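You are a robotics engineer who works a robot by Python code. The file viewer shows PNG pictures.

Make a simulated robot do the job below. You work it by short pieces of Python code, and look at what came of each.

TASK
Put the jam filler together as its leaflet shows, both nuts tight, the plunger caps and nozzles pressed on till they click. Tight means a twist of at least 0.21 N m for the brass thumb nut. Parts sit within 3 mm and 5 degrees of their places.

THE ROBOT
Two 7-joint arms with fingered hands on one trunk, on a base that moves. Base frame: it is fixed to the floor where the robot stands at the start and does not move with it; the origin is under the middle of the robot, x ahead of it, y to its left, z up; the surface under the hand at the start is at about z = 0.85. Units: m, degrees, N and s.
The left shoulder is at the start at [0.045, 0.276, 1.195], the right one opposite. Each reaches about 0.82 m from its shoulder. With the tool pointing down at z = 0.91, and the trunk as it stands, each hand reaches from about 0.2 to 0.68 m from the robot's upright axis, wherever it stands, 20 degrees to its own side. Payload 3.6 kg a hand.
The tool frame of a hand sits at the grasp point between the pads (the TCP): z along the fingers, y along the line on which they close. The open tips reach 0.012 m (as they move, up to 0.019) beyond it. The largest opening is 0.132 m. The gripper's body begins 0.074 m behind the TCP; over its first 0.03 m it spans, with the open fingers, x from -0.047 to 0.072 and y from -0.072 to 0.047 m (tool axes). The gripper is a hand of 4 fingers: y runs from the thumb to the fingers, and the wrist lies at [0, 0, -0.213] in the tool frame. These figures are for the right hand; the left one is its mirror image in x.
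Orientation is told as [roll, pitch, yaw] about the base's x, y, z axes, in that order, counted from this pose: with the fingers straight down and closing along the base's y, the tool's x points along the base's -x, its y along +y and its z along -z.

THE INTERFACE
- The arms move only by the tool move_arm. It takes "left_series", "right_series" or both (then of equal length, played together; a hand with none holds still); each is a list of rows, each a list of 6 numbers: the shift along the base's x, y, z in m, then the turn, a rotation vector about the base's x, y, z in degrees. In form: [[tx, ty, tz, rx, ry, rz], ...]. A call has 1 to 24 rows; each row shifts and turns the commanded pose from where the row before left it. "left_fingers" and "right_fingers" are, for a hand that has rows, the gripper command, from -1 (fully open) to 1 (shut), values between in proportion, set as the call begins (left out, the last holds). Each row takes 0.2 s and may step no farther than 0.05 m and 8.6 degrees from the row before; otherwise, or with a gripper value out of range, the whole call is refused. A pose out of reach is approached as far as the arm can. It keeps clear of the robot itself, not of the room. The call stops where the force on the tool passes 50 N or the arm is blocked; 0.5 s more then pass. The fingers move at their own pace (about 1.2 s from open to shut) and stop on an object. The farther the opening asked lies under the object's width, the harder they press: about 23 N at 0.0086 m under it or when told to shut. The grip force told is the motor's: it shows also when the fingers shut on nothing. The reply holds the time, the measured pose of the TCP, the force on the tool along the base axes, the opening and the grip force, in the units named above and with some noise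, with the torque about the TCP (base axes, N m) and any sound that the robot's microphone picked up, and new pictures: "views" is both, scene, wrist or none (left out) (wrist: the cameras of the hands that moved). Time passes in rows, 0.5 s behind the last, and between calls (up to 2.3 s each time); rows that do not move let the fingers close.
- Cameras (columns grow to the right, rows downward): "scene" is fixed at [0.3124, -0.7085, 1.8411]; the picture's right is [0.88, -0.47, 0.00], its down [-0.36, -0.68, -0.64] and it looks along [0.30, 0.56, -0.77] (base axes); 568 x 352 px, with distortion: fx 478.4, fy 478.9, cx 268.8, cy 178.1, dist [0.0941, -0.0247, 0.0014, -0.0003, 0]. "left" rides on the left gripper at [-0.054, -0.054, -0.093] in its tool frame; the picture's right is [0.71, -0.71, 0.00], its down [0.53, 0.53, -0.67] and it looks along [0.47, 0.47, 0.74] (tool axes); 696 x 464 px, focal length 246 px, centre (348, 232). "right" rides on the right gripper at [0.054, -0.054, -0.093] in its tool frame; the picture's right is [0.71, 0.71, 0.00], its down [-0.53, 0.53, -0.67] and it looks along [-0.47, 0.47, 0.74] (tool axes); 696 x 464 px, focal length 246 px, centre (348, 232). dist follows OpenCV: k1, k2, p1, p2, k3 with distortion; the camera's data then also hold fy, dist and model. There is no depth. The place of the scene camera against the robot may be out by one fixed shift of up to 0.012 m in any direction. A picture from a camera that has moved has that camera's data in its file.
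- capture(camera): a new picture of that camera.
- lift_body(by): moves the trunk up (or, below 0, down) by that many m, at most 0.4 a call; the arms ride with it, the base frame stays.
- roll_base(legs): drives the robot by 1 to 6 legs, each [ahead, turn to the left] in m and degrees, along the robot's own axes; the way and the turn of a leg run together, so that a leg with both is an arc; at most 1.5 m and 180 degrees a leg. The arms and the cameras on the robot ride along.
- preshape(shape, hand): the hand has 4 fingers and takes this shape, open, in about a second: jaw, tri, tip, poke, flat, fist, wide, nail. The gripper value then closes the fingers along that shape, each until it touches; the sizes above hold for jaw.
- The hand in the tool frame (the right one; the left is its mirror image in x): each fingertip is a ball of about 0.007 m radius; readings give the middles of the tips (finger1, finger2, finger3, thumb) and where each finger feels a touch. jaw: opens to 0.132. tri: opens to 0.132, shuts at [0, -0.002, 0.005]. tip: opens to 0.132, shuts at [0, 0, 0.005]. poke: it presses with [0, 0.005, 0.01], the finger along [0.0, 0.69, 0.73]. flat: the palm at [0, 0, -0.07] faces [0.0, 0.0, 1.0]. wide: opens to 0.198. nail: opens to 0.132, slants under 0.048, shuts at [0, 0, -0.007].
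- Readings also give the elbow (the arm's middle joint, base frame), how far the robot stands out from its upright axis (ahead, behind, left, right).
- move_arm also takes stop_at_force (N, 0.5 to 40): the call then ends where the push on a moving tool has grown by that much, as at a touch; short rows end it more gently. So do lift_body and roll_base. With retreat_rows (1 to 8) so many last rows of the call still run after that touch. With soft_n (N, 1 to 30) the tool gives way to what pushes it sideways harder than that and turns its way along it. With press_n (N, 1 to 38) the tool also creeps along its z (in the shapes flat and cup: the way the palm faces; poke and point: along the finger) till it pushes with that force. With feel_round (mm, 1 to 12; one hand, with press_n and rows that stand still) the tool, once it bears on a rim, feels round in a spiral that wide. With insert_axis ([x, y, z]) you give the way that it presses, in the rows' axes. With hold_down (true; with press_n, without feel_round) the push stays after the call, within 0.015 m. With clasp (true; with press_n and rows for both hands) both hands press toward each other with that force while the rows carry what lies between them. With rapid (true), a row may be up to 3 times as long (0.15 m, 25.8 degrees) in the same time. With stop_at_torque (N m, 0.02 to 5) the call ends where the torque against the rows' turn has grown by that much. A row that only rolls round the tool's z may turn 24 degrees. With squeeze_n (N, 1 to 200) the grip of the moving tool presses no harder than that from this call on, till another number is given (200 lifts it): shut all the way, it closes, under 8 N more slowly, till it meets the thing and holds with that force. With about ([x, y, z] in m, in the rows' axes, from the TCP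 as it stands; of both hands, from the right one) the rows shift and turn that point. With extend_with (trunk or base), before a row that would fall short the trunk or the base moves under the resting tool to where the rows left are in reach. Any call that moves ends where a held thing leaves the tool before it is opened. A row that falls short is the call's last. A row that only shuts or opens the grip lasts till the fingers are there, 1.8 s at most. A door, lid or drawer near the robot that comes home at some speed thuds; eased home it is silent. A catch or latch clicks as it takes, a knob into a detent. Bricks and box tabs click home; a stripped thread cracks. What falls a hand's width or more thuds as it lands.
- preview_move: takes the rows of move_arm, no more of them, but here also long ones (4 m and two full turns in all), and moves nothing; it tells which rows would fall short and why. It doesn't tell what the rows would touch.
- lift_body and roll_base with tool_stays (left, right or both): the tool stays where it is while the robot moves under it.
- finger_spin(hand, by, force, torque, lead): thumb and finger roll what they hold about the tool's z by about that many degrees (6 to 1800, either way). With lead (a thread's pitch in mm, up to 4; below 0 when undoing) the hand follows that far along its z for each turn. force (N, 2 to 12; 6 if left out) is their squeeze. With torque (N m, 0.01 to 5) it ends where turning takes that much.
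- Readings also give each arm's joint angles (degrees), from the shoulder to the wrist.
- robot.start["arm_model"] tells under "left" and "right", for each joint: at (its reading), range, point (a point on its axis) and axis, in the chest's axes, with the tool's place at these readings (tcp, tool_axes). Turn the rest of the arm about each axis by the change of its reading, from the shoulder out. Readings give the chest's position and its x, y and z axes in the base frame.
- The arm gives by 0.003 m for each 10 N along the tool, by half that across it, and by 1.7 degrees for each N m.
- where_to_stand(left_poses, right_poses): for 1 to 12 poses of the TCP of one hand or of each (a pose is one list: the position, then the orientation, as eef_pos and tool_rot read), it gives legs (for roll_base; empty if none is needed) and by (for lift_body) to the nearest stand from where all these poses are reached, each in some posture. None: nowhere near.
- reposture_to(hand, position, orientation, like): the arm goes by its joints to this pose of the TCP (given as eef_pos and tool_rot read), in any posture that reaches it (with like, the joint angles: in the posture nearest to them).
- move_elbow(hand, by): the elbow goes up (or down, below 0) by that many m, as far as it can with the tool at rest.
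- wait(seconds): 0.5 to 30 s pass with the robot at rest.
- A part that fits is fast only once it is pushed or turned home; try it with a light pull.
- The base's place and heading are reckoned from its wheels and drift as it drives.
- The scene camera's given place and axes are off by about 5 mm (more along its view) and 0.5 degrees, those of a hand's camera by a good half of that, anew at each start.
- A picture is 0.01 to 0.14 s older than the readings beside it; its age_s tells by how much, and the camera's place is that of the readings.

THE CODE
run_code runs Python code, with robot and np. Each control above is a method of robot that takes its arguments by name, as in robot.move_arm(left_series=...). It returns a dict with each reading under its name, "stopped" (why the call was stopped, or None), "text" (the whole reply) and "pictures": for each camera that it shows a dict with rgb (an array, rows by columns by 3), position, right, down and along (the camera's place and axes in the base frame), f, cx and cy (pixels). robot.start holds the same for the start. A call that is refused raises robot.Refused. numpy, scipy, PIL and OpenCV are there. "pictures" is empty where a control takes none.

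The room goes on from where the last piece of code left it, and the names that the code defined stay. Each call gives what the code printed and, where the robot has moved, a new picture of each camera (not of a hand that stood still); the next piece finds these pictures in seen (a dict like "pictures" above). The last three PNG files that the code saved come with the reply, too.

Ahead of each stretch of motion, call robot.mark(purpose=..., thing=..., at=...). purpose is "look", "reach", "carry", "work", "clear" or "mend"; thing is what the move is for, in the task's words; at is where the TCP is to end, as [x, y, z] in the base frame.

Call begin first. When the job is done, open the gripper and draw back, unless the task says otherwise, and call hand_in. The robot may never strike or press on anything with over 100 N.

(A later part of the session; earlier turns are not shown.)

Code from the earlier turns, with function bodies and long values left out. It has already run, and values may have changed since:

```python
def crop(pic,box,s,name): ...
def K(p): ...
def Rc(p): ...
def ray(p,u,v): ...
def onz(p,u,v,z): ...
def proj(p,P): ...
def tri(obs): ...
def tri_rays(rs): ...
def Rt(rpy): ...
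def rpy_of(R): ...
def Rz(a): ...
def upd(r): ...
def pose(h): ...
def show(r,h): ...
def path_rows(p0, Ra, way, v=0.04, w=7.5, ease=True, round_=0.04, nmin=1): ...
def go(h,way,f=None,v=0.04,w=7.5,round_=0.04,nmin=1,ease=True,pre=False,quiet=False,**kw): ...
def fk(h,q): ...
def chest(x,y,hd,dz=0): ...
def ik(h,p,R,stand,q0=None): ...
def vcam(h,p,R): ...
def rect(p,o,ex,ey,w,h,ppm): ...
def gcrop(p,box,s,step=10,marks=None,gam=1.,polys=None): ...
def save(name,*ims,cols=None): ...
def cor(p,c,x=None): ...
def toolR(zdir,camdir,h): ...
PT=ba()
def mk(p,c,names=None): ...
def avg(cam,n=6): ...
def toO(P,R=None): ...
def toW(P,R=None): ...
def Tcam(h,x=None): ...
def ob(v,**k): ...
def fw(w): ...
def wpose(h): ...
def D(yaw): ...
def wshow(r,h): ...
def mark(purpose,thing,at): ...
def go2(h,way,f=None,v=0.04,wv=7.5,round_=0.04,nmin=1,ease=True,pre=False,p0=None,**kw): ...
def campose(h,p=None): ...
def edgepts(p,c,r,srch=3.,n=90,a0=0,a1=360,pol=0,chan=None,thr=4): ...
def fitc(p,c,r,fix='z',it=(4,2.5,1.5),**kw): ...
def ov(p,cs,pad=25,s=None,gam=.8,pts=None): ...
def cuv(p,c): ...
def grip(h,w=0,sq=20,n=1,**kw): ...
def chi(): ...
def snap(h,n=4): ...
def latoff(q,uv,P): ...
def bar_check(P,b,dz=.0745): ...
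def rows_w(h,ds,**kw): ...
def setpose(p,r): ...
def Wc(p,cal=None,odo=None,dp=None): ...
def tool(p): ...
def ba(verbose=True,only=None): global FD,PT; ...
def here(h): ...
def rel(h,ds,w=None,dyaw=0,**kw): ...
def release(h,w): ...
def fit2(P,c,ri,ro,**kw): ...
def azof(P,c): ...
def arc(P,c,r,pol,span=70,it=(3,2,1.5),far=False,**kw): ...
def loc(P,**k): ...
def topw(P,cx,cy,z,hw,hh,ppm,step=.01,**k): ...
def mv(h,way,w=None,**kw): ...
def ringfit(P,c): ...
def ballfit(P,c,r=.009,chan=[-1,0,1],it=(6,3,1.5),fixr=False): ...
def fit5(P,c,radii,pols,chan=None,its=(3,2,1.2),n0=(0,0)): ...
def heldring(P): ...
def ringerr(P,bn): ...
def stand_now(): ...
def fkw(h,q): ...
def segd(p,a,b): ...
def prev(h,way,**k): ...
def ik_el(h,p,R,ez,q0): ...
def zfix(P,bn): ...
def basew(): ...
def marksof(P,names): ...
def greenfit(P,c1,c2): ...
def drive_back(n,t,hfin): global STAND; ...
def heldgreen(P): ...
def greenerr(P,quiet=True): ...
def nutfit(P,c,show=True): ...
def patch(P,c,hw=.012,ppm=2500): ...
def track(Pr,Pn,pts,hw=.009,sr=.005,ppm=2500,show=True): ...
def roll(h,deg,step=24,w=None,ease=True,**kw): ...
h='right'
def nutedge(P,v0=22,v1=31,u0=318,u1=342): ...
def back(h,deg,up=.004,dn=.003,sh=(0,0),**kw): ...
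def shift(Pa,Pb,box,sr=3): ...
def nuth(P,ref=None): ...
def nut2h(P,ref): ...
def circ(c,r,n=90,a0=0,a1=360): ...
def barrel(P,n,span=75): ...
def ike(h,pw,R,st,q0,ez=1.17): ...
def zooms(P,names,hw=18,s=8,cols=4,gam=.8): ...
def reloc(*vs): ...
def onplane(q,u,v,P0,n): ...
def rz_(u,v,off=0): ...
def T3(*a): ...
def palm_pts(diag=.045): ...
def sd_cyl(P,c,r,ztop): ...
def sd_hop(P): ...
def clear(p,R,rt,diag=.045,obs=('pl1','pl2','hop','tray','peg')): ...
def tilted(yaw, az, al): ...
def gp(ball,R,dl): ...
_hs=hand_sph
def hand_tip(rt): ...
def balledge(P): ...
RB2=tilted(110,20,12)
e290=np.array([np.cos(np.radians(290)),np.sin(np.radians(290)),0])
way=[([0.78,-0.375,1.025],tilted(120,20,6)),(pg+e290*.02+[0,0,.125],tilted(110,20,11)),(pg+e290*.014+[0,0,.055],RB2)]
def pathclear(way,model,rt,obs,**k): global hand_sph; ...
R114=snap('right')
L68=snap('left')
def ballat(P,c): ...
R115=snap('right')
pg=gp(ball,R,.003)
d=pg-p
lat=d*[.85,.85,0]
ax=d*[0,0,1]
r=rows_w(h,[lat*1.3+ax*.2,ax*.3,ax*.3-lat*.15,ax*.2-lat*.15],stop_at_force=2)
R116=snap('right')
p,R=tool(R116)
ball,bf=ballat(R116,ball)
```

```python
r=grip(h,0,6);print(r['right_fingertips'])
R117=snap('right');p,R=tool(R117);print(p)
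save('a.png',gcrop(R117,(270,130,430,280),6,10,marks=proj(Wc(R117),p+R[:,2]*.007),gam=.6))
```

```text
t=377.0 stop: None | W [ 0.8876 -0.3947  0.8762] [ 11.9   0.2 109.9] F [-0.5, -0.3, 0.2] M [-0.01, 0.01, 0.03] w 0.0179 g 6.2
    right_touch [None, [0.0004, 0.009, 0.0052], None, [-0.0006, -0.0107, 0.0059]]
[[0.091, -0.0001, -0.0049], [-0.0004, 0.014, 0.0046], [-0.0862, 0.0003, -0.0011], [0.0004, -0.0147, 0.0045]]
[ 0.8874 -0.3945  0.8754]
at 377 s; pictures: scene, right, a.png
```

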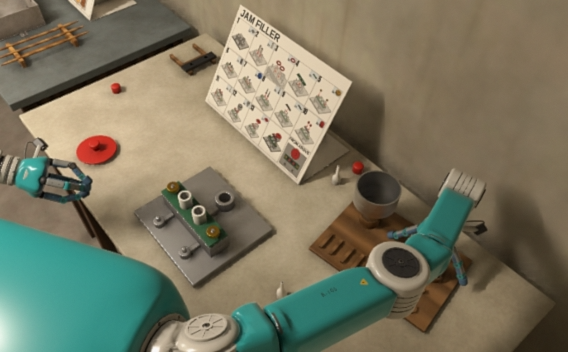

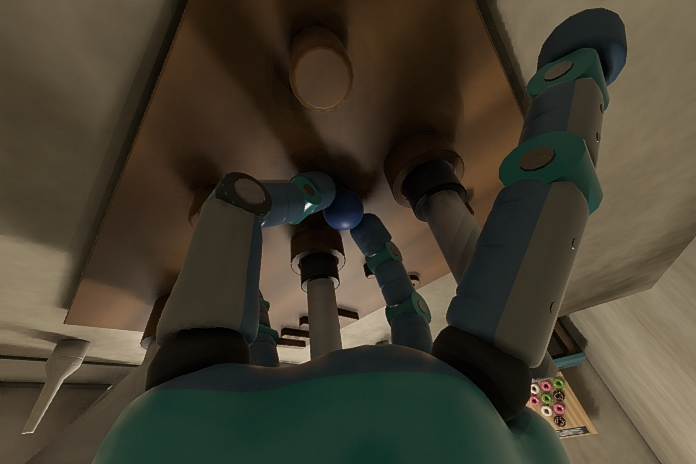

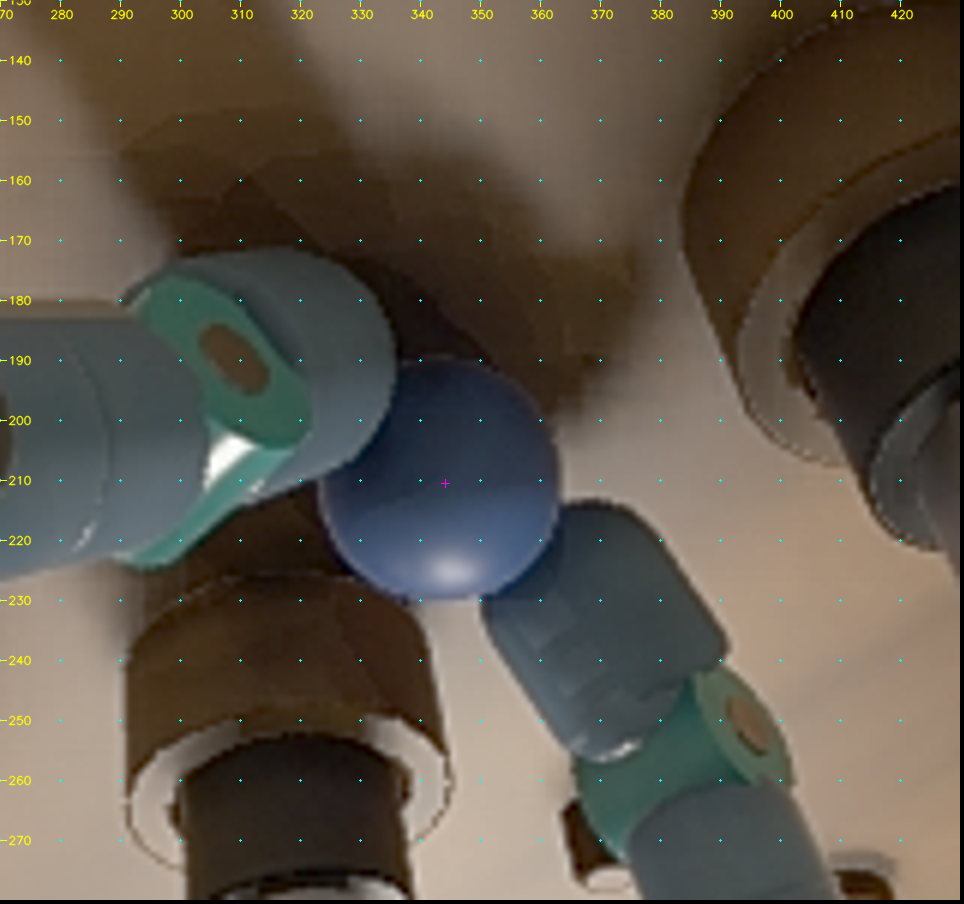

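```python
mark('carry','second blue ball into the right barrel',[0.4752,-0.0872,0.965])
r=rows_w(h,[[0.001,0,.004],[0.001,0,.008],[0.001,-.001,.008]])
R118=snap('right');print(ballfit(R118,tool(R118)[0]+R[:,2]*.007,.0096), cuv if False else '')
sh=shift(R117,R118,(335,205,360,232));print(sh)
p,R=toW(*here(h))
way=[(pg+e290*.014+[0.002,0,.06],RB2),(pg+e290*.02+[0,0,.125],tilted(110,20,9)),([0.78,-0.375,1.015],tilted(112,20,3)),([0.51,-0.115,1.005],D(120)),([0.4757,-0.087,0.993],D(121))]
print(pathclear(way,hand_tip,.015,('pl1','pl2','hop')))
if np.abs(sh[0]).max()<1.6 and mv(h,way,pre=True,round_=.03):
    r=mv(h,way,round_=0.03);print(r['right_joint angles'],r['right_elbow'],r['right_fingertips'])
R119=snap('right');L69=snap('left');p,R=tool(R119);print(p)
save('a.png',gcrop(R119,(290,110,400,250),6,10,marks=marksof(R119,['bt2']),gam=.8))
save('c.png',gcrop(L69,(340,70,450,170),9,10,gam=.8))
```

```text
t=378.1 stop: None | W [ 0.8891 -0.3976  0.8969] [ 11.9   0.1 109.9] F [0.4, -0.2, -0.4] M [0.03, -0.01, -0.02] w 0.0176 g 5.9
    right_touch [None, [0.0003, 0.0092, 0.0052], None, [0.0, -0.0117, 0.0052]]
(array([ 0.8877, -0.3975,  0.89  ]), np.float64(0.009840929034758139), 59, np.float64(0.13)) 
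(array([0.125, 0.   ]), 0.92)
{'pl1': (12.6, [-61, 0, -28], [0.893, -0.405, 0.926]), 'pl2': (9.9, [0, 17, 3], [0.894, -0.409, 0.945]), 'hop': (10.5, [-96, 0, -9], [0.893, -0.405, 0.926])}
17 rows; every row is in reach
t=382.0 stop: None | W [ 0.4772 -0.0867  0.9904] [  0.2   0.1 121.1] F [0.5, -0.9, 0.5] M [-0.02, 0.05, 0.0] w 0.0171 g 5.9
    right_touch [None, [-0.0002, 0.0081, 0.0057], None, [0.0005, -0.011, 0.0053]]
[81.5, 35.2, -65.7, 105.0, -92.0, 95.9, 96.9] [0.6432, -0.3125, 1.1752] [[0.0748, 0.0003, 0.004], [-0.0004, 0.014, 0.0046], [-0.0805, 0.0004, 0.0021], [0.0004, -0.0147, 0.0045]]
[ 0.4773 -0.0859  0.9905]
at 382 s; pictures: scene, right, a.png, c.png
```

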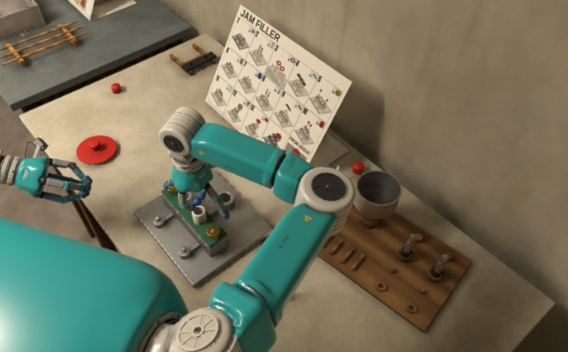

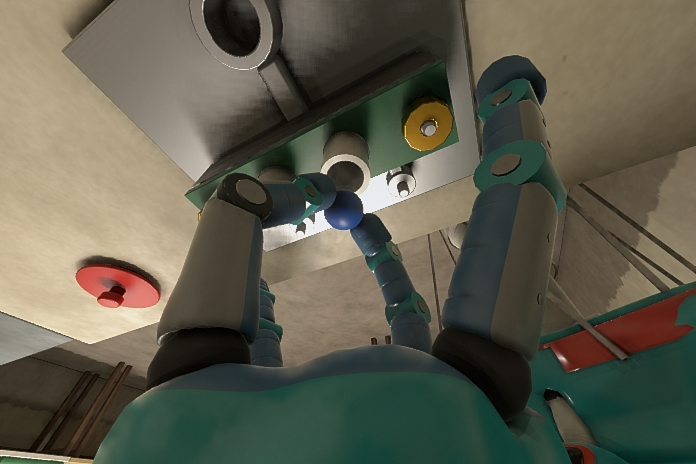

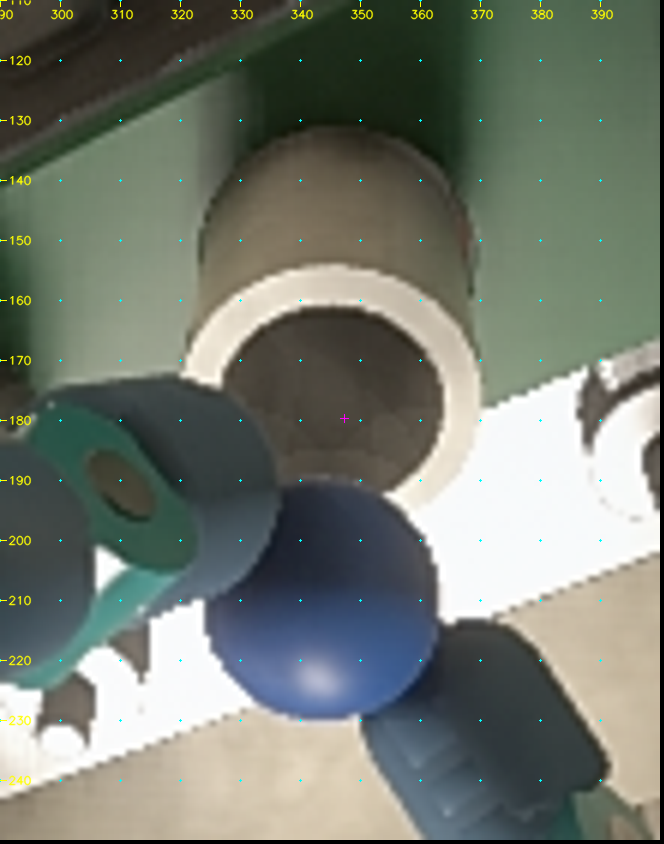

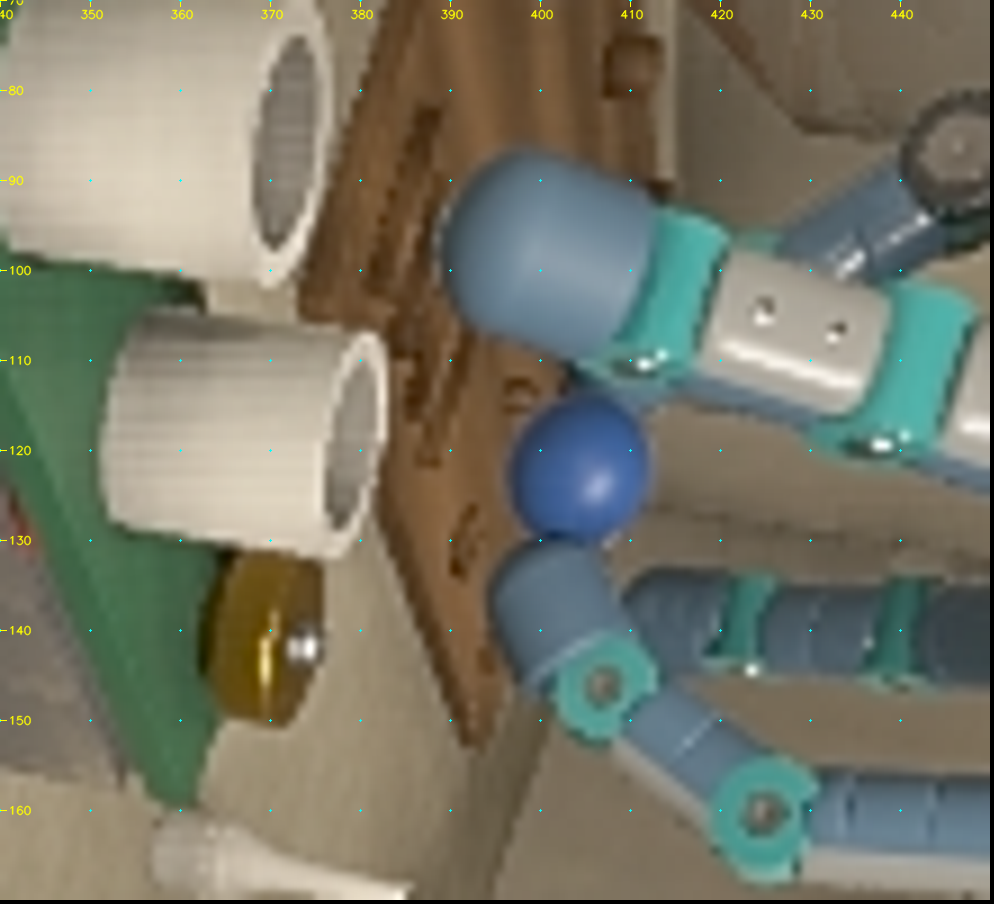

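```python
f=fit2(R119,np.r_[PT['b2'][:2],.951],.0111,.0149);print(f)
q=Wc(R119);bc=onz(q,343.4,209.7,p[2]-.007);print(bc,R.T@(bc-p));BT=R.T@(bc-p)
d=np.r_[(f[0]-bc)[:2]*.85,0.9665-p[2]];print(d)
r=rows_w(h,[d*[.5,.5,.2],d*[.5,.5,.35],d*[0,0,.25],d*[0,0,.13],d*[0,0,.07]])
R120=snap('right');L70=snap('left')
track(R119,R120,[PT['spigR'],np.r_[PT['studR'][:2],.934],PT['sock']+[-.01,-.015,0]],hw=.012)
p,R=tool(R120);print(p,(f[0]-(p+R@BT))*1000)
save('a.png',gcrop(R120,(290,130,400,250),6,10,polys=[proj(Wc(R120),circ(f[0],.0149)),proj(Wc(R120),circ(f[0],.0111))],gam=.8))
save('c.png',gcrop(L70,(345,90,415,150),14,10,gam=.8))
```

```text
(array([ 0.4766, -0.0863,  0.951 ]), array([ 0.4765, -0.0862,  0.9508]), (np.float64(0.01485), np.float64(0.01112), 42, 61, 0.05, 0.06))
[ 0.478  -0.0857  0.9835] [ 0.0001 -0.0007  0.007 ]
[-0.0012 -0.0005 -0.024 ]
t=383.2 stop: None | W [ 0.4762 -0.0859  0.9674] [  0.2   0.  121.1] F [-0.2, 0.1, -0.2] M [0.02, -0.02, -0.01] w 0.0171 g 6.2
    right_touch [None, [0.0002, 0.0092, 0.005], None, [-0.0005, -0.0107, 0.0053]]
track dp [-0.34  0.02  1.21] ncc [0.82, 0.8, 0.9] res [ 0.2  0.2  0.  -0.3 -0.1  0.2]
[ 0.476  -0.0852  0.9693] [  0.0284  -1.2639 -11.3125]
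at 383 s; pictures: scene, right, a.png, c.png
```

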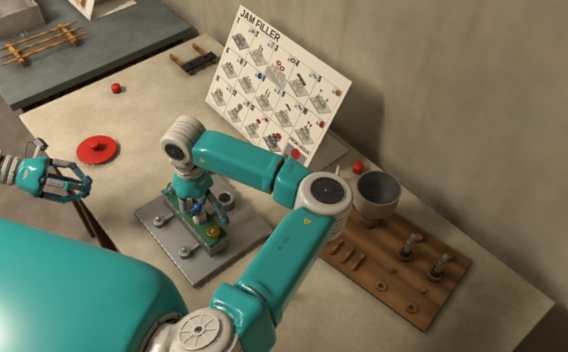

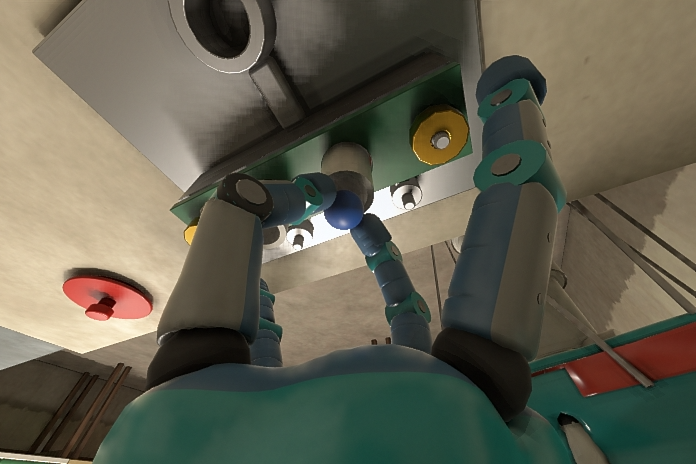

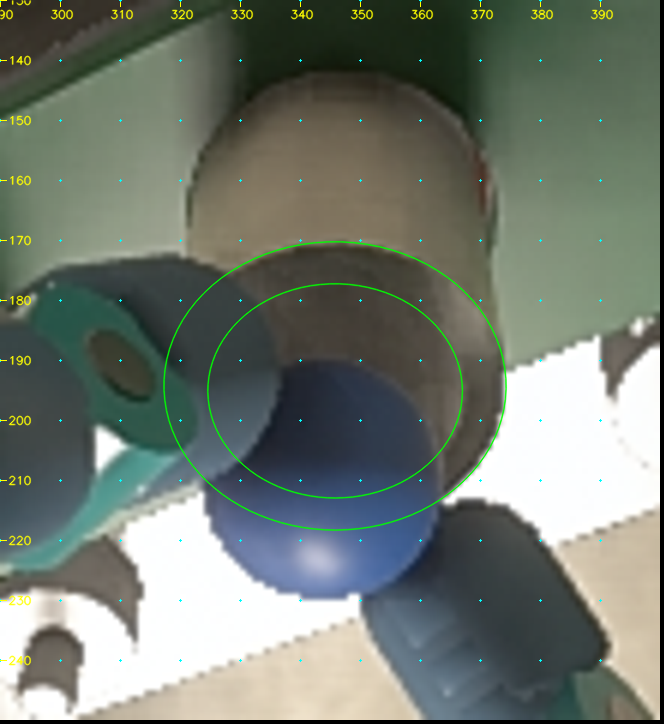

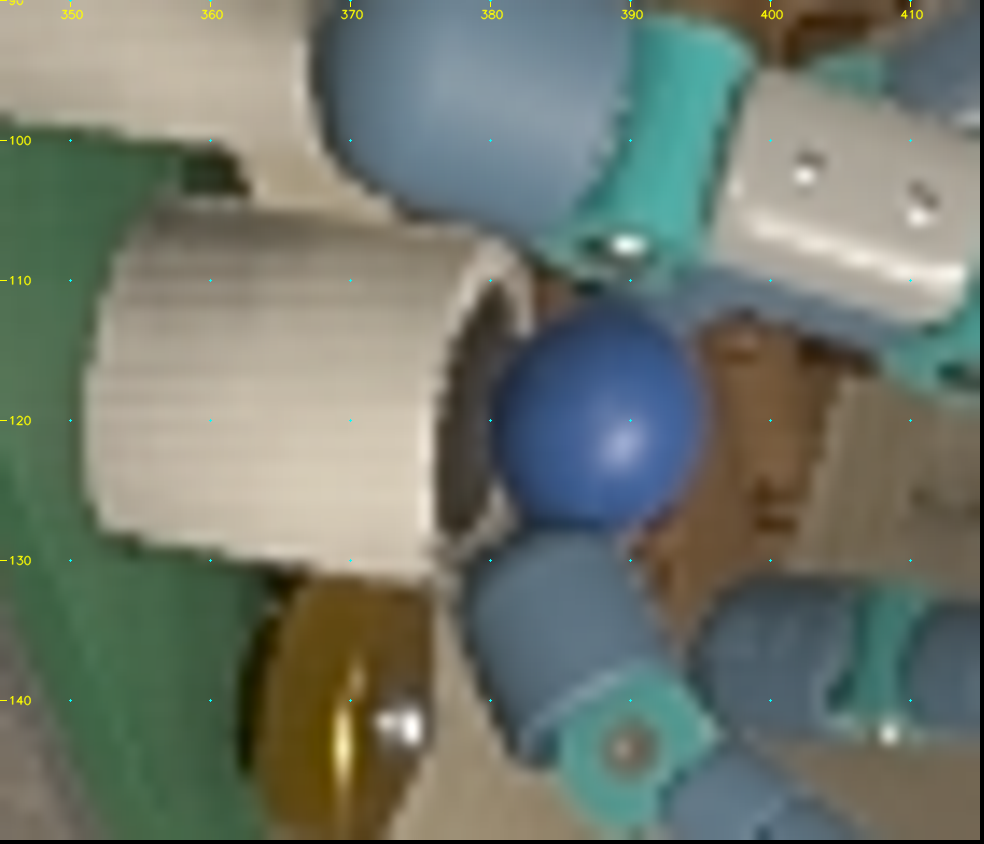

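```python
r=rows_w(h,[[0,-.0010,-.002],[0,0,-.002]],stop_at_force=2.5)
R121=snap('right');L71=snap('left')
track(R119,R121,[PT['spigR'],np.r_[PT['studR'][:2],.934],PT['sock']+[-.01,-.015,0]],hw=.012)
p,R=tool(R121);e=(f[0]-(p+R@BT))*1000;print(p,e)
if np.hypot(*e[:2])<2:
    mark('clear','second blue ball',[0.48,-0.09,1.02])
    r=release(h,0.026)
    r=rows_w(h,[[0,0,.012],[0.002,-.002,.028],[0.004,-.004,.013]])
R122=snap('right');L72=snap('left')
save('a.png',gcrop(R122,(290,80,400,220),6,10,gam=.6))
save('c.png',gcrop(L71,(345,90,415,150),7,10,gam=.8),gcrop(L72,(345,90,415,150),7,10,gam=.8))
```

```text
t=383.8 stop: None | W [ 0.4755 -0.0873  0.9649] [  0.2   0.  121.1] F [0.0, 0.3, 0.1] M [0.0, -0.02, 0.01] w 0.0171 g 5.7
    right_touch [None, [-0.0002, 0.0093, 0.0052], None, [0.0002, -0.0113, 0.0053]]
track dp [0.87 0.38 1.32] ncc [0.78, 0.8, 0.89] res [ 0.   0.   0.1 -0.1 -0.2  0.1]
[ 0.476  -0.0858  0.9658] [ 0.0086 -0.7258 -7.7742]
t=385.1 stop: None | W [ 0.4763 -0.087   0.9646] [  0.2   0.  121.1] F [-0.9, 0.4, 1.0] M [-0.01, 0.04, -0.04] w 0.0255 g 0.0
t=386.2 stop: None | W [ 0.4797 -0.092   1.017 ] [  0.1   0.  121.1] F [-0.5, -0.8, 0.0] M [0.03, 0.03, 0.01] w 0.0256 g 0.1
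at 386 s; pictures: scene, right, a.png, c.png
```

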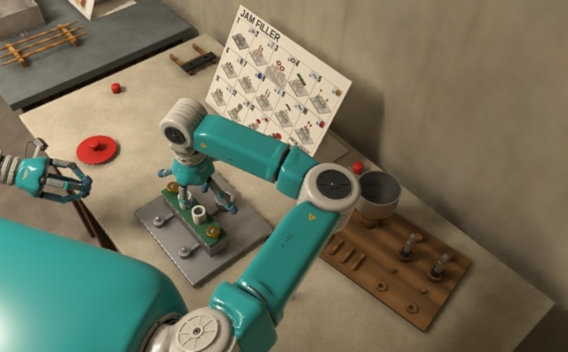

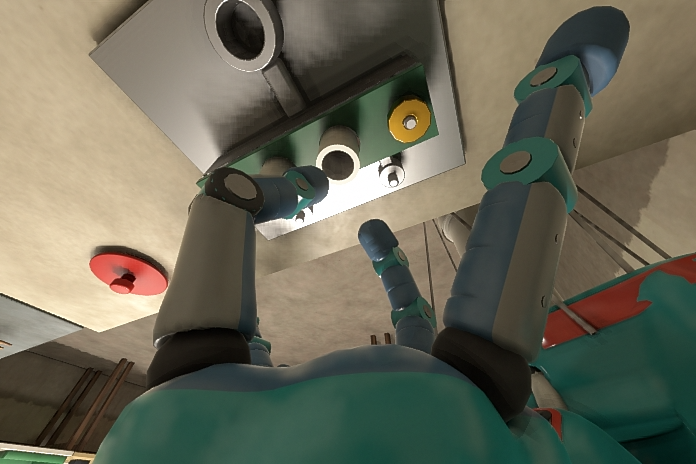

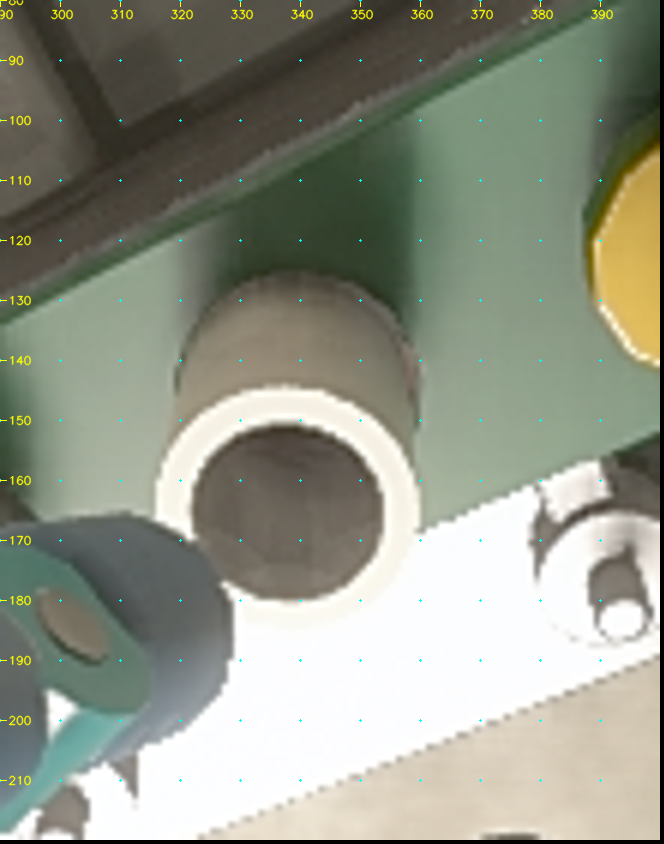

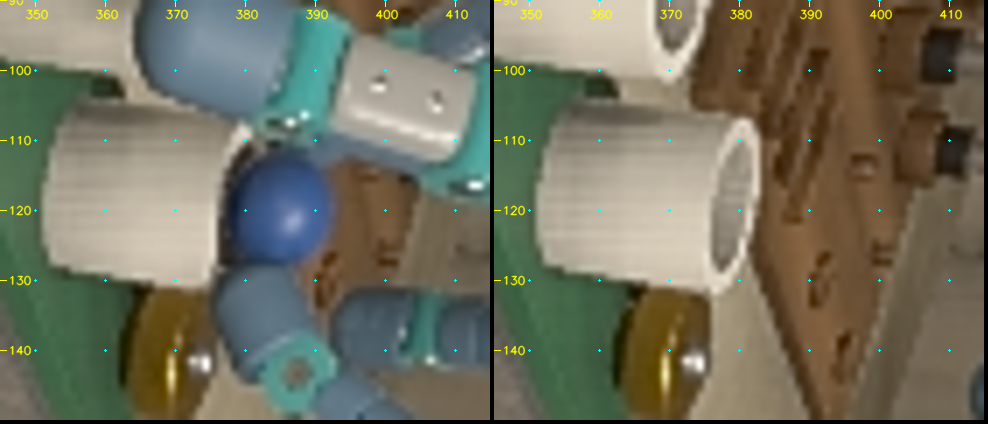

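```python
mark('reach','first plunger',[0.860,-0.3657,0.923])
way=[([0.79,-0.36,1.005],D(222)),([0.860,-0.3657,0.995],D(230)),([0.860,-0.3657,0.975],D(230))]
print(pathclear(way,_hs,.021,('pl1','pl2','hop')))
if mv(h,way,pre=True,round_=.03):
    r=upd(robot.preshape(shape='jaw',hand='right'));wshow(r,h)
    r=mv(h,way,w=0.028,round_=0.03);print(r['right_joint angles'],r['right_elbow'],r['right_fingertips'])
R123=snap('right');L73=snap('left');p,R=tool(R123);print(p)
save('a.png',gcrop(R123,(290,90,400,260),6,10,marks=marksof(R123,['pl1']),gam=.7))
```

```text
{'pl1': (17.6, [0, 21, 5], [0.86, -0.366, 0.975]), 'pl2': (44.2, [0, 35, -7], [0.86, -0.366, 0.975]), 'hop': (33.3, [44, 0, -28], [0.86, -0.366, 0.975])}
17 rows; every row is in reach
t=387.1 stop: None | W [ 0.4802 -0.0916  1.0173] [  0.2   0.  121.1] F [0.3, -0.3, 0.1] M [-0.04, 0.0, -0.02] w 0.1311 g 0.1
t=391.0 stop: None | W [ 0.8614 -0.3694  0.9776] [  -0.2   -0.4 -130.2] F [0.0, -0.9, 0.6] M [-0.01, 0.01, -0.03] w 0.0281 g 0.2
[59.6, 77.6, -54.4, 72.1, -89.3, 90.6, -89.4] [0.6741, -0.5554, 1.1911] [[0.0195, 0.0008, 0.0051], [0.0003, 0.0198, 0.0047], [-0.0192, 0.0002, 0.0048], [-0.0002, -0.0216, 0.005]]
[ 0.8608 -0.369   0.977 ]
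at 391 s; pictures: scene, right, a.png
```

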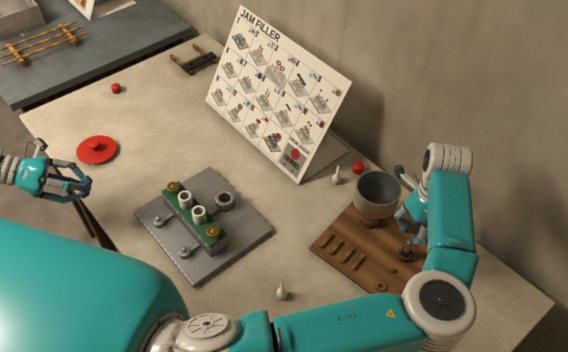

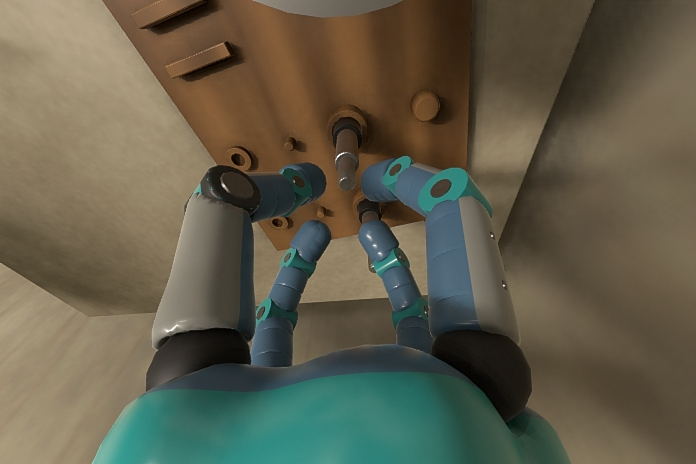

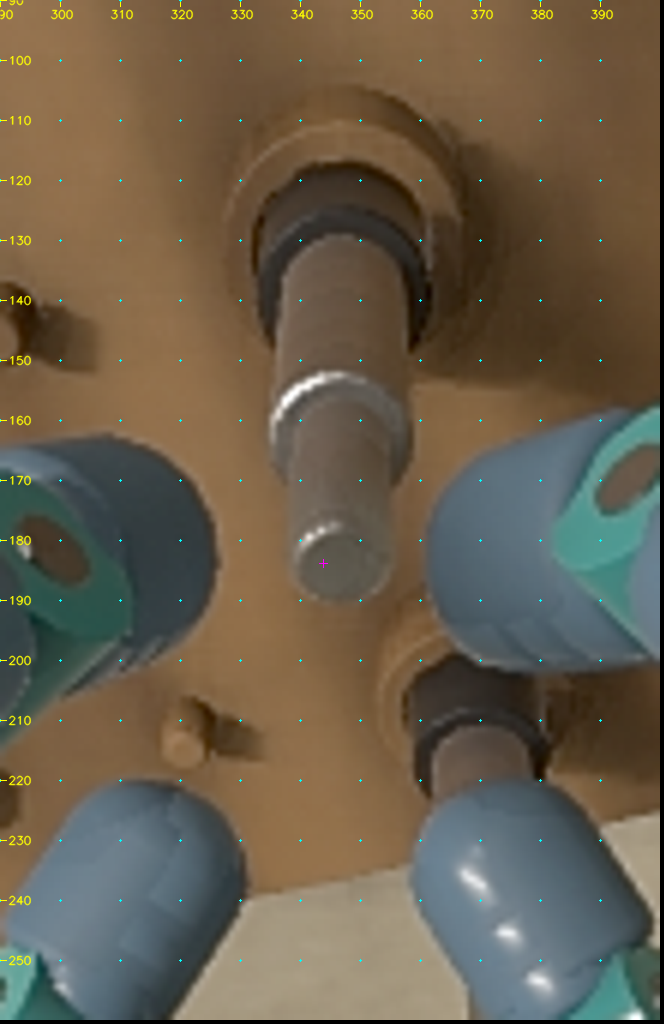

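```python
q=Wc(R123)
a=[onz(q,346.8,184.3,.9506),onz(q,346.8,162,.9255),onz(q,347,138.3,.888)];print(a)
for c_,u0,u1,v in[(a[0],338.3,355.4,183.5),(a[1],335,358.7,162),(a[2],332.7,361.8,138.3)]: print('r',np.linalg.norm(onz(q,u0,v,c_[2])-onz(q,u1,v,c_[2]))/2)
c=np.mean(a,0);d=np.r_[c[:2],.9235]-p;d[:2]*=.8;print(d)
r=rows_w(h,[d*[.5,.5,.15],d*[.5,.5,.35],d*[0,0,.3],d*[0,0,.15],d*[0,0,.05]]);print(r['right_joint angles'])
R124=snap('right');p,R=tool(R124);print(p)
save('a.png',gcrop(R124,(290,130,400,300),6,10,marks=proj(Wc(R124),[p+R[:,2]*(p[2]-z) for z in(.9506,.9255,.888)]),gam=.7))
```

```text
[array([ 0.8616, -0.3657,  0.9506]), array([ 0.8614, -0.3651,  0.9255]), array([ 0.8613, -0.365 ,  0.888 ])]
r 0.004623854646310946
r 0.007301078374038881
r 0.010605932370242412
[ 0.0005  0.0029 -0.0535]
t=392.3 stop: None | W [ 0.8602 -0.3646  0.9221] [  -0.1   -0.4 -130.3] F [-0.3, -0.6, 0.8] M [0.0, -0.02, -0.01] w 0.0281 g 0.2
[55.4, 74.3, -55.8, 70.6, -91.2, 84.6, -89.4]
[ 0.8605 -0.3647  0.9216]
at 392 s; pictures: scene, right, a.png
```

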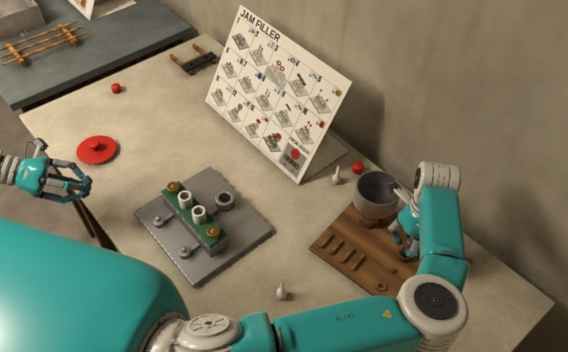

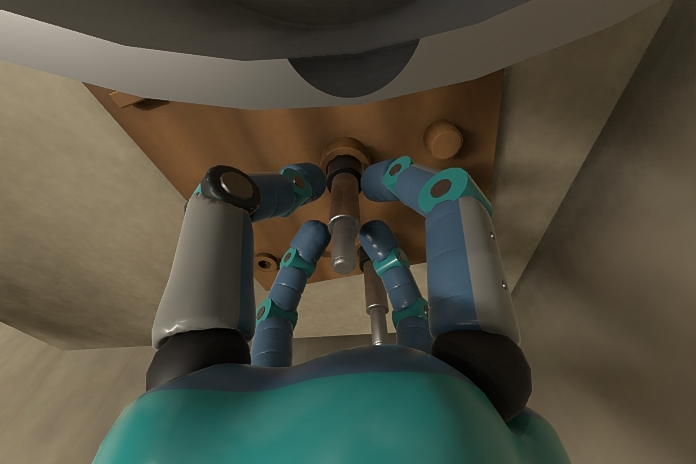

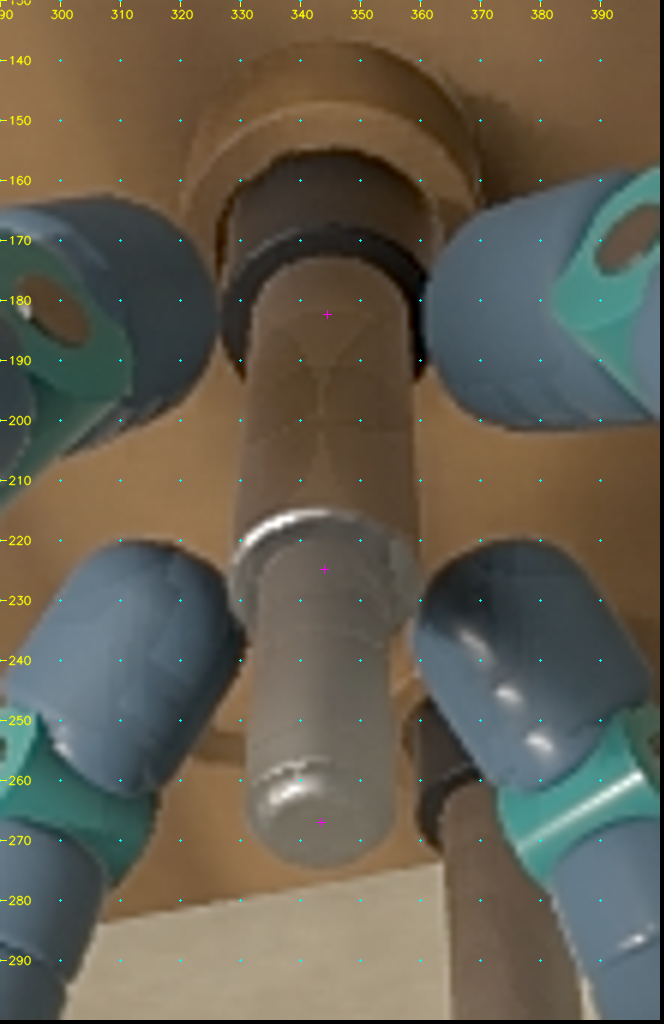

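```python
r=grip(h,0,10);print(r['right_fingertips'])
R125=snap('right')
mark('carry','first plunger into the right barrel',[0.4757,-0.087,0.975])
r=rows_w(h,[[0,0,.004],[0,0,.008],[0,0,.012],[0,0,.008]]);print(r['right_fingertips'])
R126=snap('right');L74=snap('left');p,R=tool(R126);print(p)
save('a.png',gcrop(R125,(310,130,380,290),7,10,marks=proj(Wc(R125),[tool(R125)[0]+tool(R125)[1][:,2]*z for z in(-.029,-.004,.0336,.0617)]),gam=.7),gcrop(R126,(310,130,380,290),7,10,marks=proj(Wc(R126),[p+R[:,2]*z for z in(-.029,-.004,.0336,.0617)]),gam=.7))
save('c.png',gcrop(L74,(380,40,500,160),8,10,gam=.8))
```

```text
t=393.7 stop: None | W [ 0.8601 -0.3646  0.9221] [  -0.1   -0.4 -130.3] F [-0.8, -0.2, 0.3] M [-0.02, 0.02, 0.01] w 0.011 g 9.8
    right_touch [[0.0064, -0.0003, 0.0052], [0.0003, 0.0076, 0.0055], [-0.0072, -0.0004, 0.0047], [-0.0005, -0.0069, 0.005]]
[[0.0103, -0.0005, 0.005], [0.0006, 0.0113, 0.0054], [-0.0116, 0.0003, 0.0045], [-0.0001, -0.0107, 0.0045]]
t=394.9 stop: None | W [ 0.8612 -0.3641  0.9539] [  -0.1   -0.4 -130.3] F [-0.1, 0.5, -0.8] M [0.02, 0.0, -0.02] w 0.011 g 9.5
    right_touch [[0.0063, -0.0003, 0.0047], [-0.0009, 0.0079, 0.0044], [-0.0068, 0.0005, 0.0046], [-0.0001, -0.0068, 0.0047]]
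[[0.0125, 0.0005, 0.005], [0.0006, 0.0113, 0.0054], [-0.0116, 0.0003, 0.0045], [-0.0001, -0.0107, 0.0045]]
[ 0.8615 -0.3638  0.9533]
at 395 s; pictures: scene, right, a.png, c.png
```

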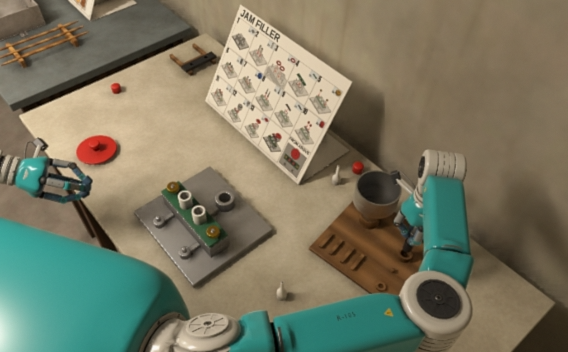

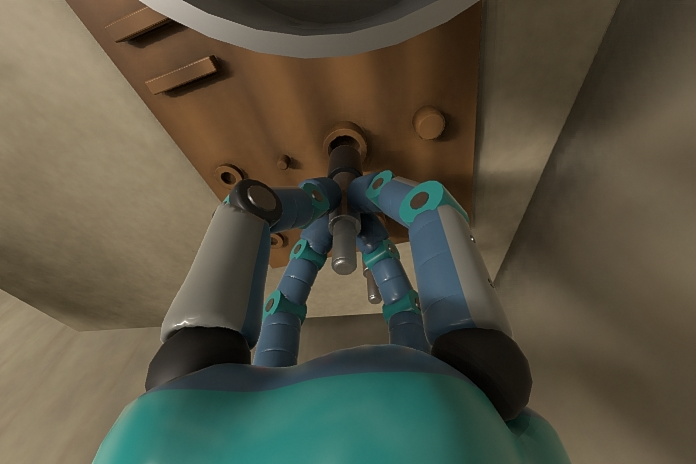

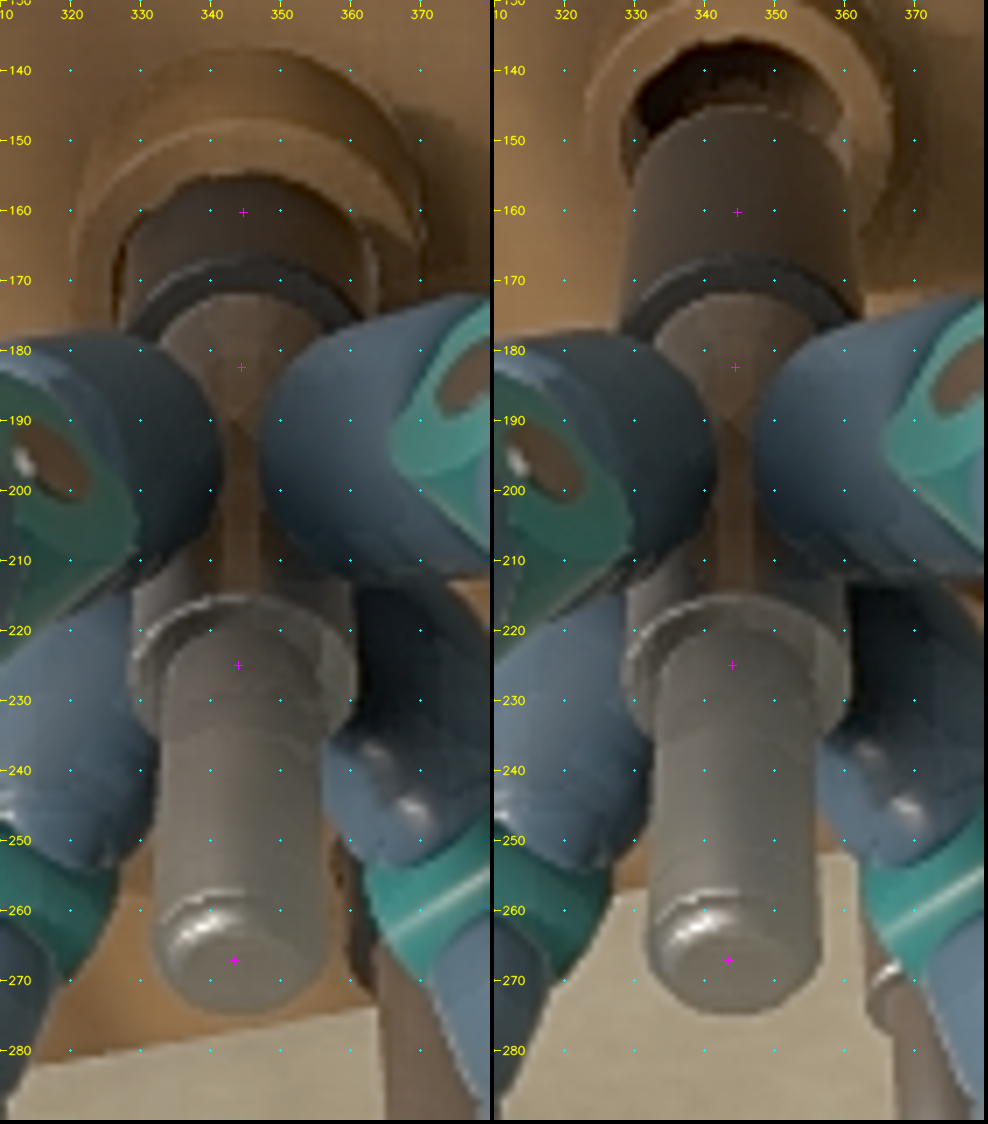

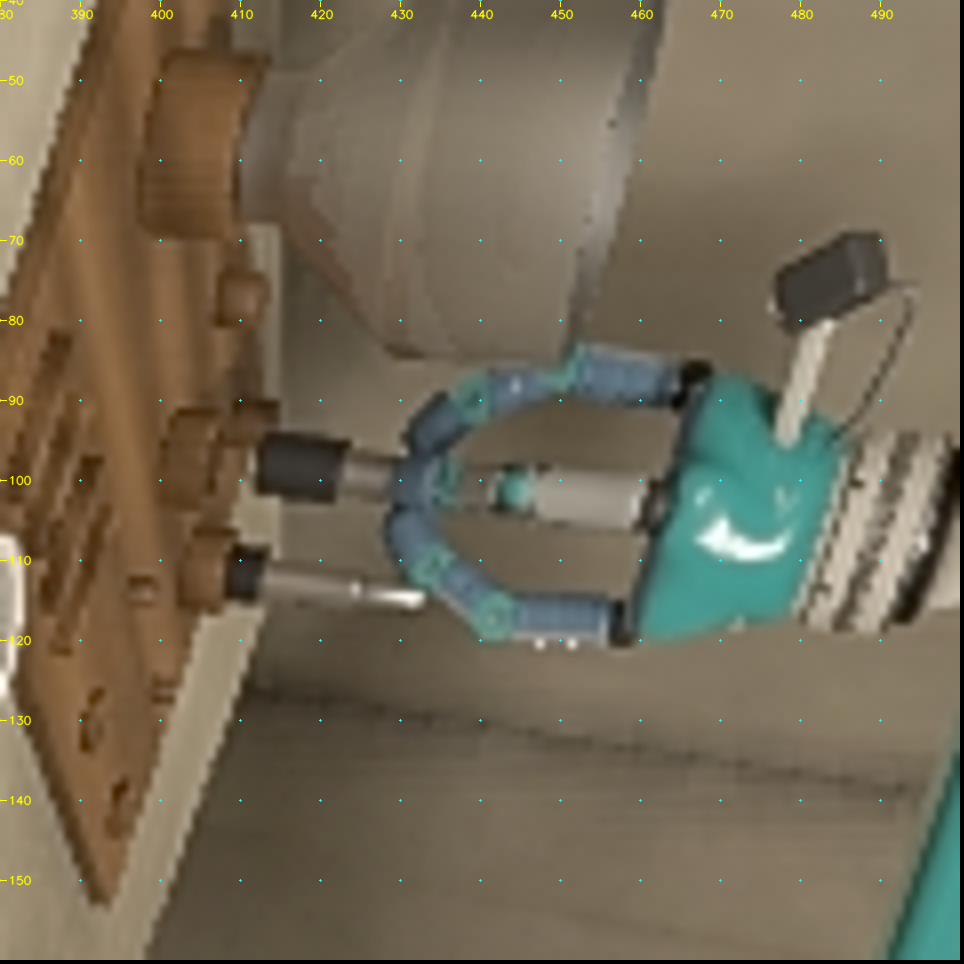

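```python
way=[([0.77,-0.35,1.0],D(231)),([0.53,-0.135,1.04],D(236)),([0.4757,-0.087,1.036],D(236))]
print(pathclear(way,_hs,.012,('pl2','hop'),round_=.04))
if mv(h,way,pre=True):
    r=mv(h,way);print(r['right_joint angles'],r['right_elbow'],r['right_fingertips'])
R127=snap('right');L75=snap('left');p,R=tool(R127);print(p,rpy_of(R))
f1=fit2(R127,np.r_[PT['b1'][:2],.951],.0111,.0149);print(f1)
save('a.png',gcrop(R127,(300,20,390,200),6,10,marks=marksof(R127,['bt1','bt2']),gam=.7))
save('c.png',gcrop(L75,(350,80,460,160),9,10,gam=.8))
```

```text
{'pl2': (44.8, [0, 31, -16], [0.853, -0.363, 0.958]), 'hop': (21.3, [41, 0, -32], [0.818, -0.357, 0.976])}
14 rows; every row is in reach
t=398.0 stop: None | W [ 0.4766 -0.0867  1.0342] [  -0.1    0.4 -123.7] F [0.4, -0.9, -0.6] M [-0.02, 0.01, -0.06] w 0.011 g 10.1
    right_touch [[0.0075, 0.0, 0.0047], [0.0006, 0.008, 0.0053], [-0.0067, -0.0004, 0.0044], [-0.0004, -0.0068, 0.0049]]
[84.9, 35.8, -61.6, 104.6, -88.1, 99.6, -17.7] [0.6387, -0.3159, 1.2005] [[0.0125, 0.0005, 0.005], [0.0006, 0.0113, 0.0054], [-0.0105, -0.0001, 0.0054], [-0.0001, -0.0107, 0.0045]]
[ 0.4763 -0.0862  1.0342] [  -0.1157    0.4216 -123.8122]
(array([ 0.4649, -0.0327,  0.951 ]), array([ 0.4648, -0.0326,  0.9516]), (np.float64(0.01501), np.float64(0.01107), 90, 90, 0.05, 0.05))
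at 398 s; pictures: scene, right, a.png, c.png
```

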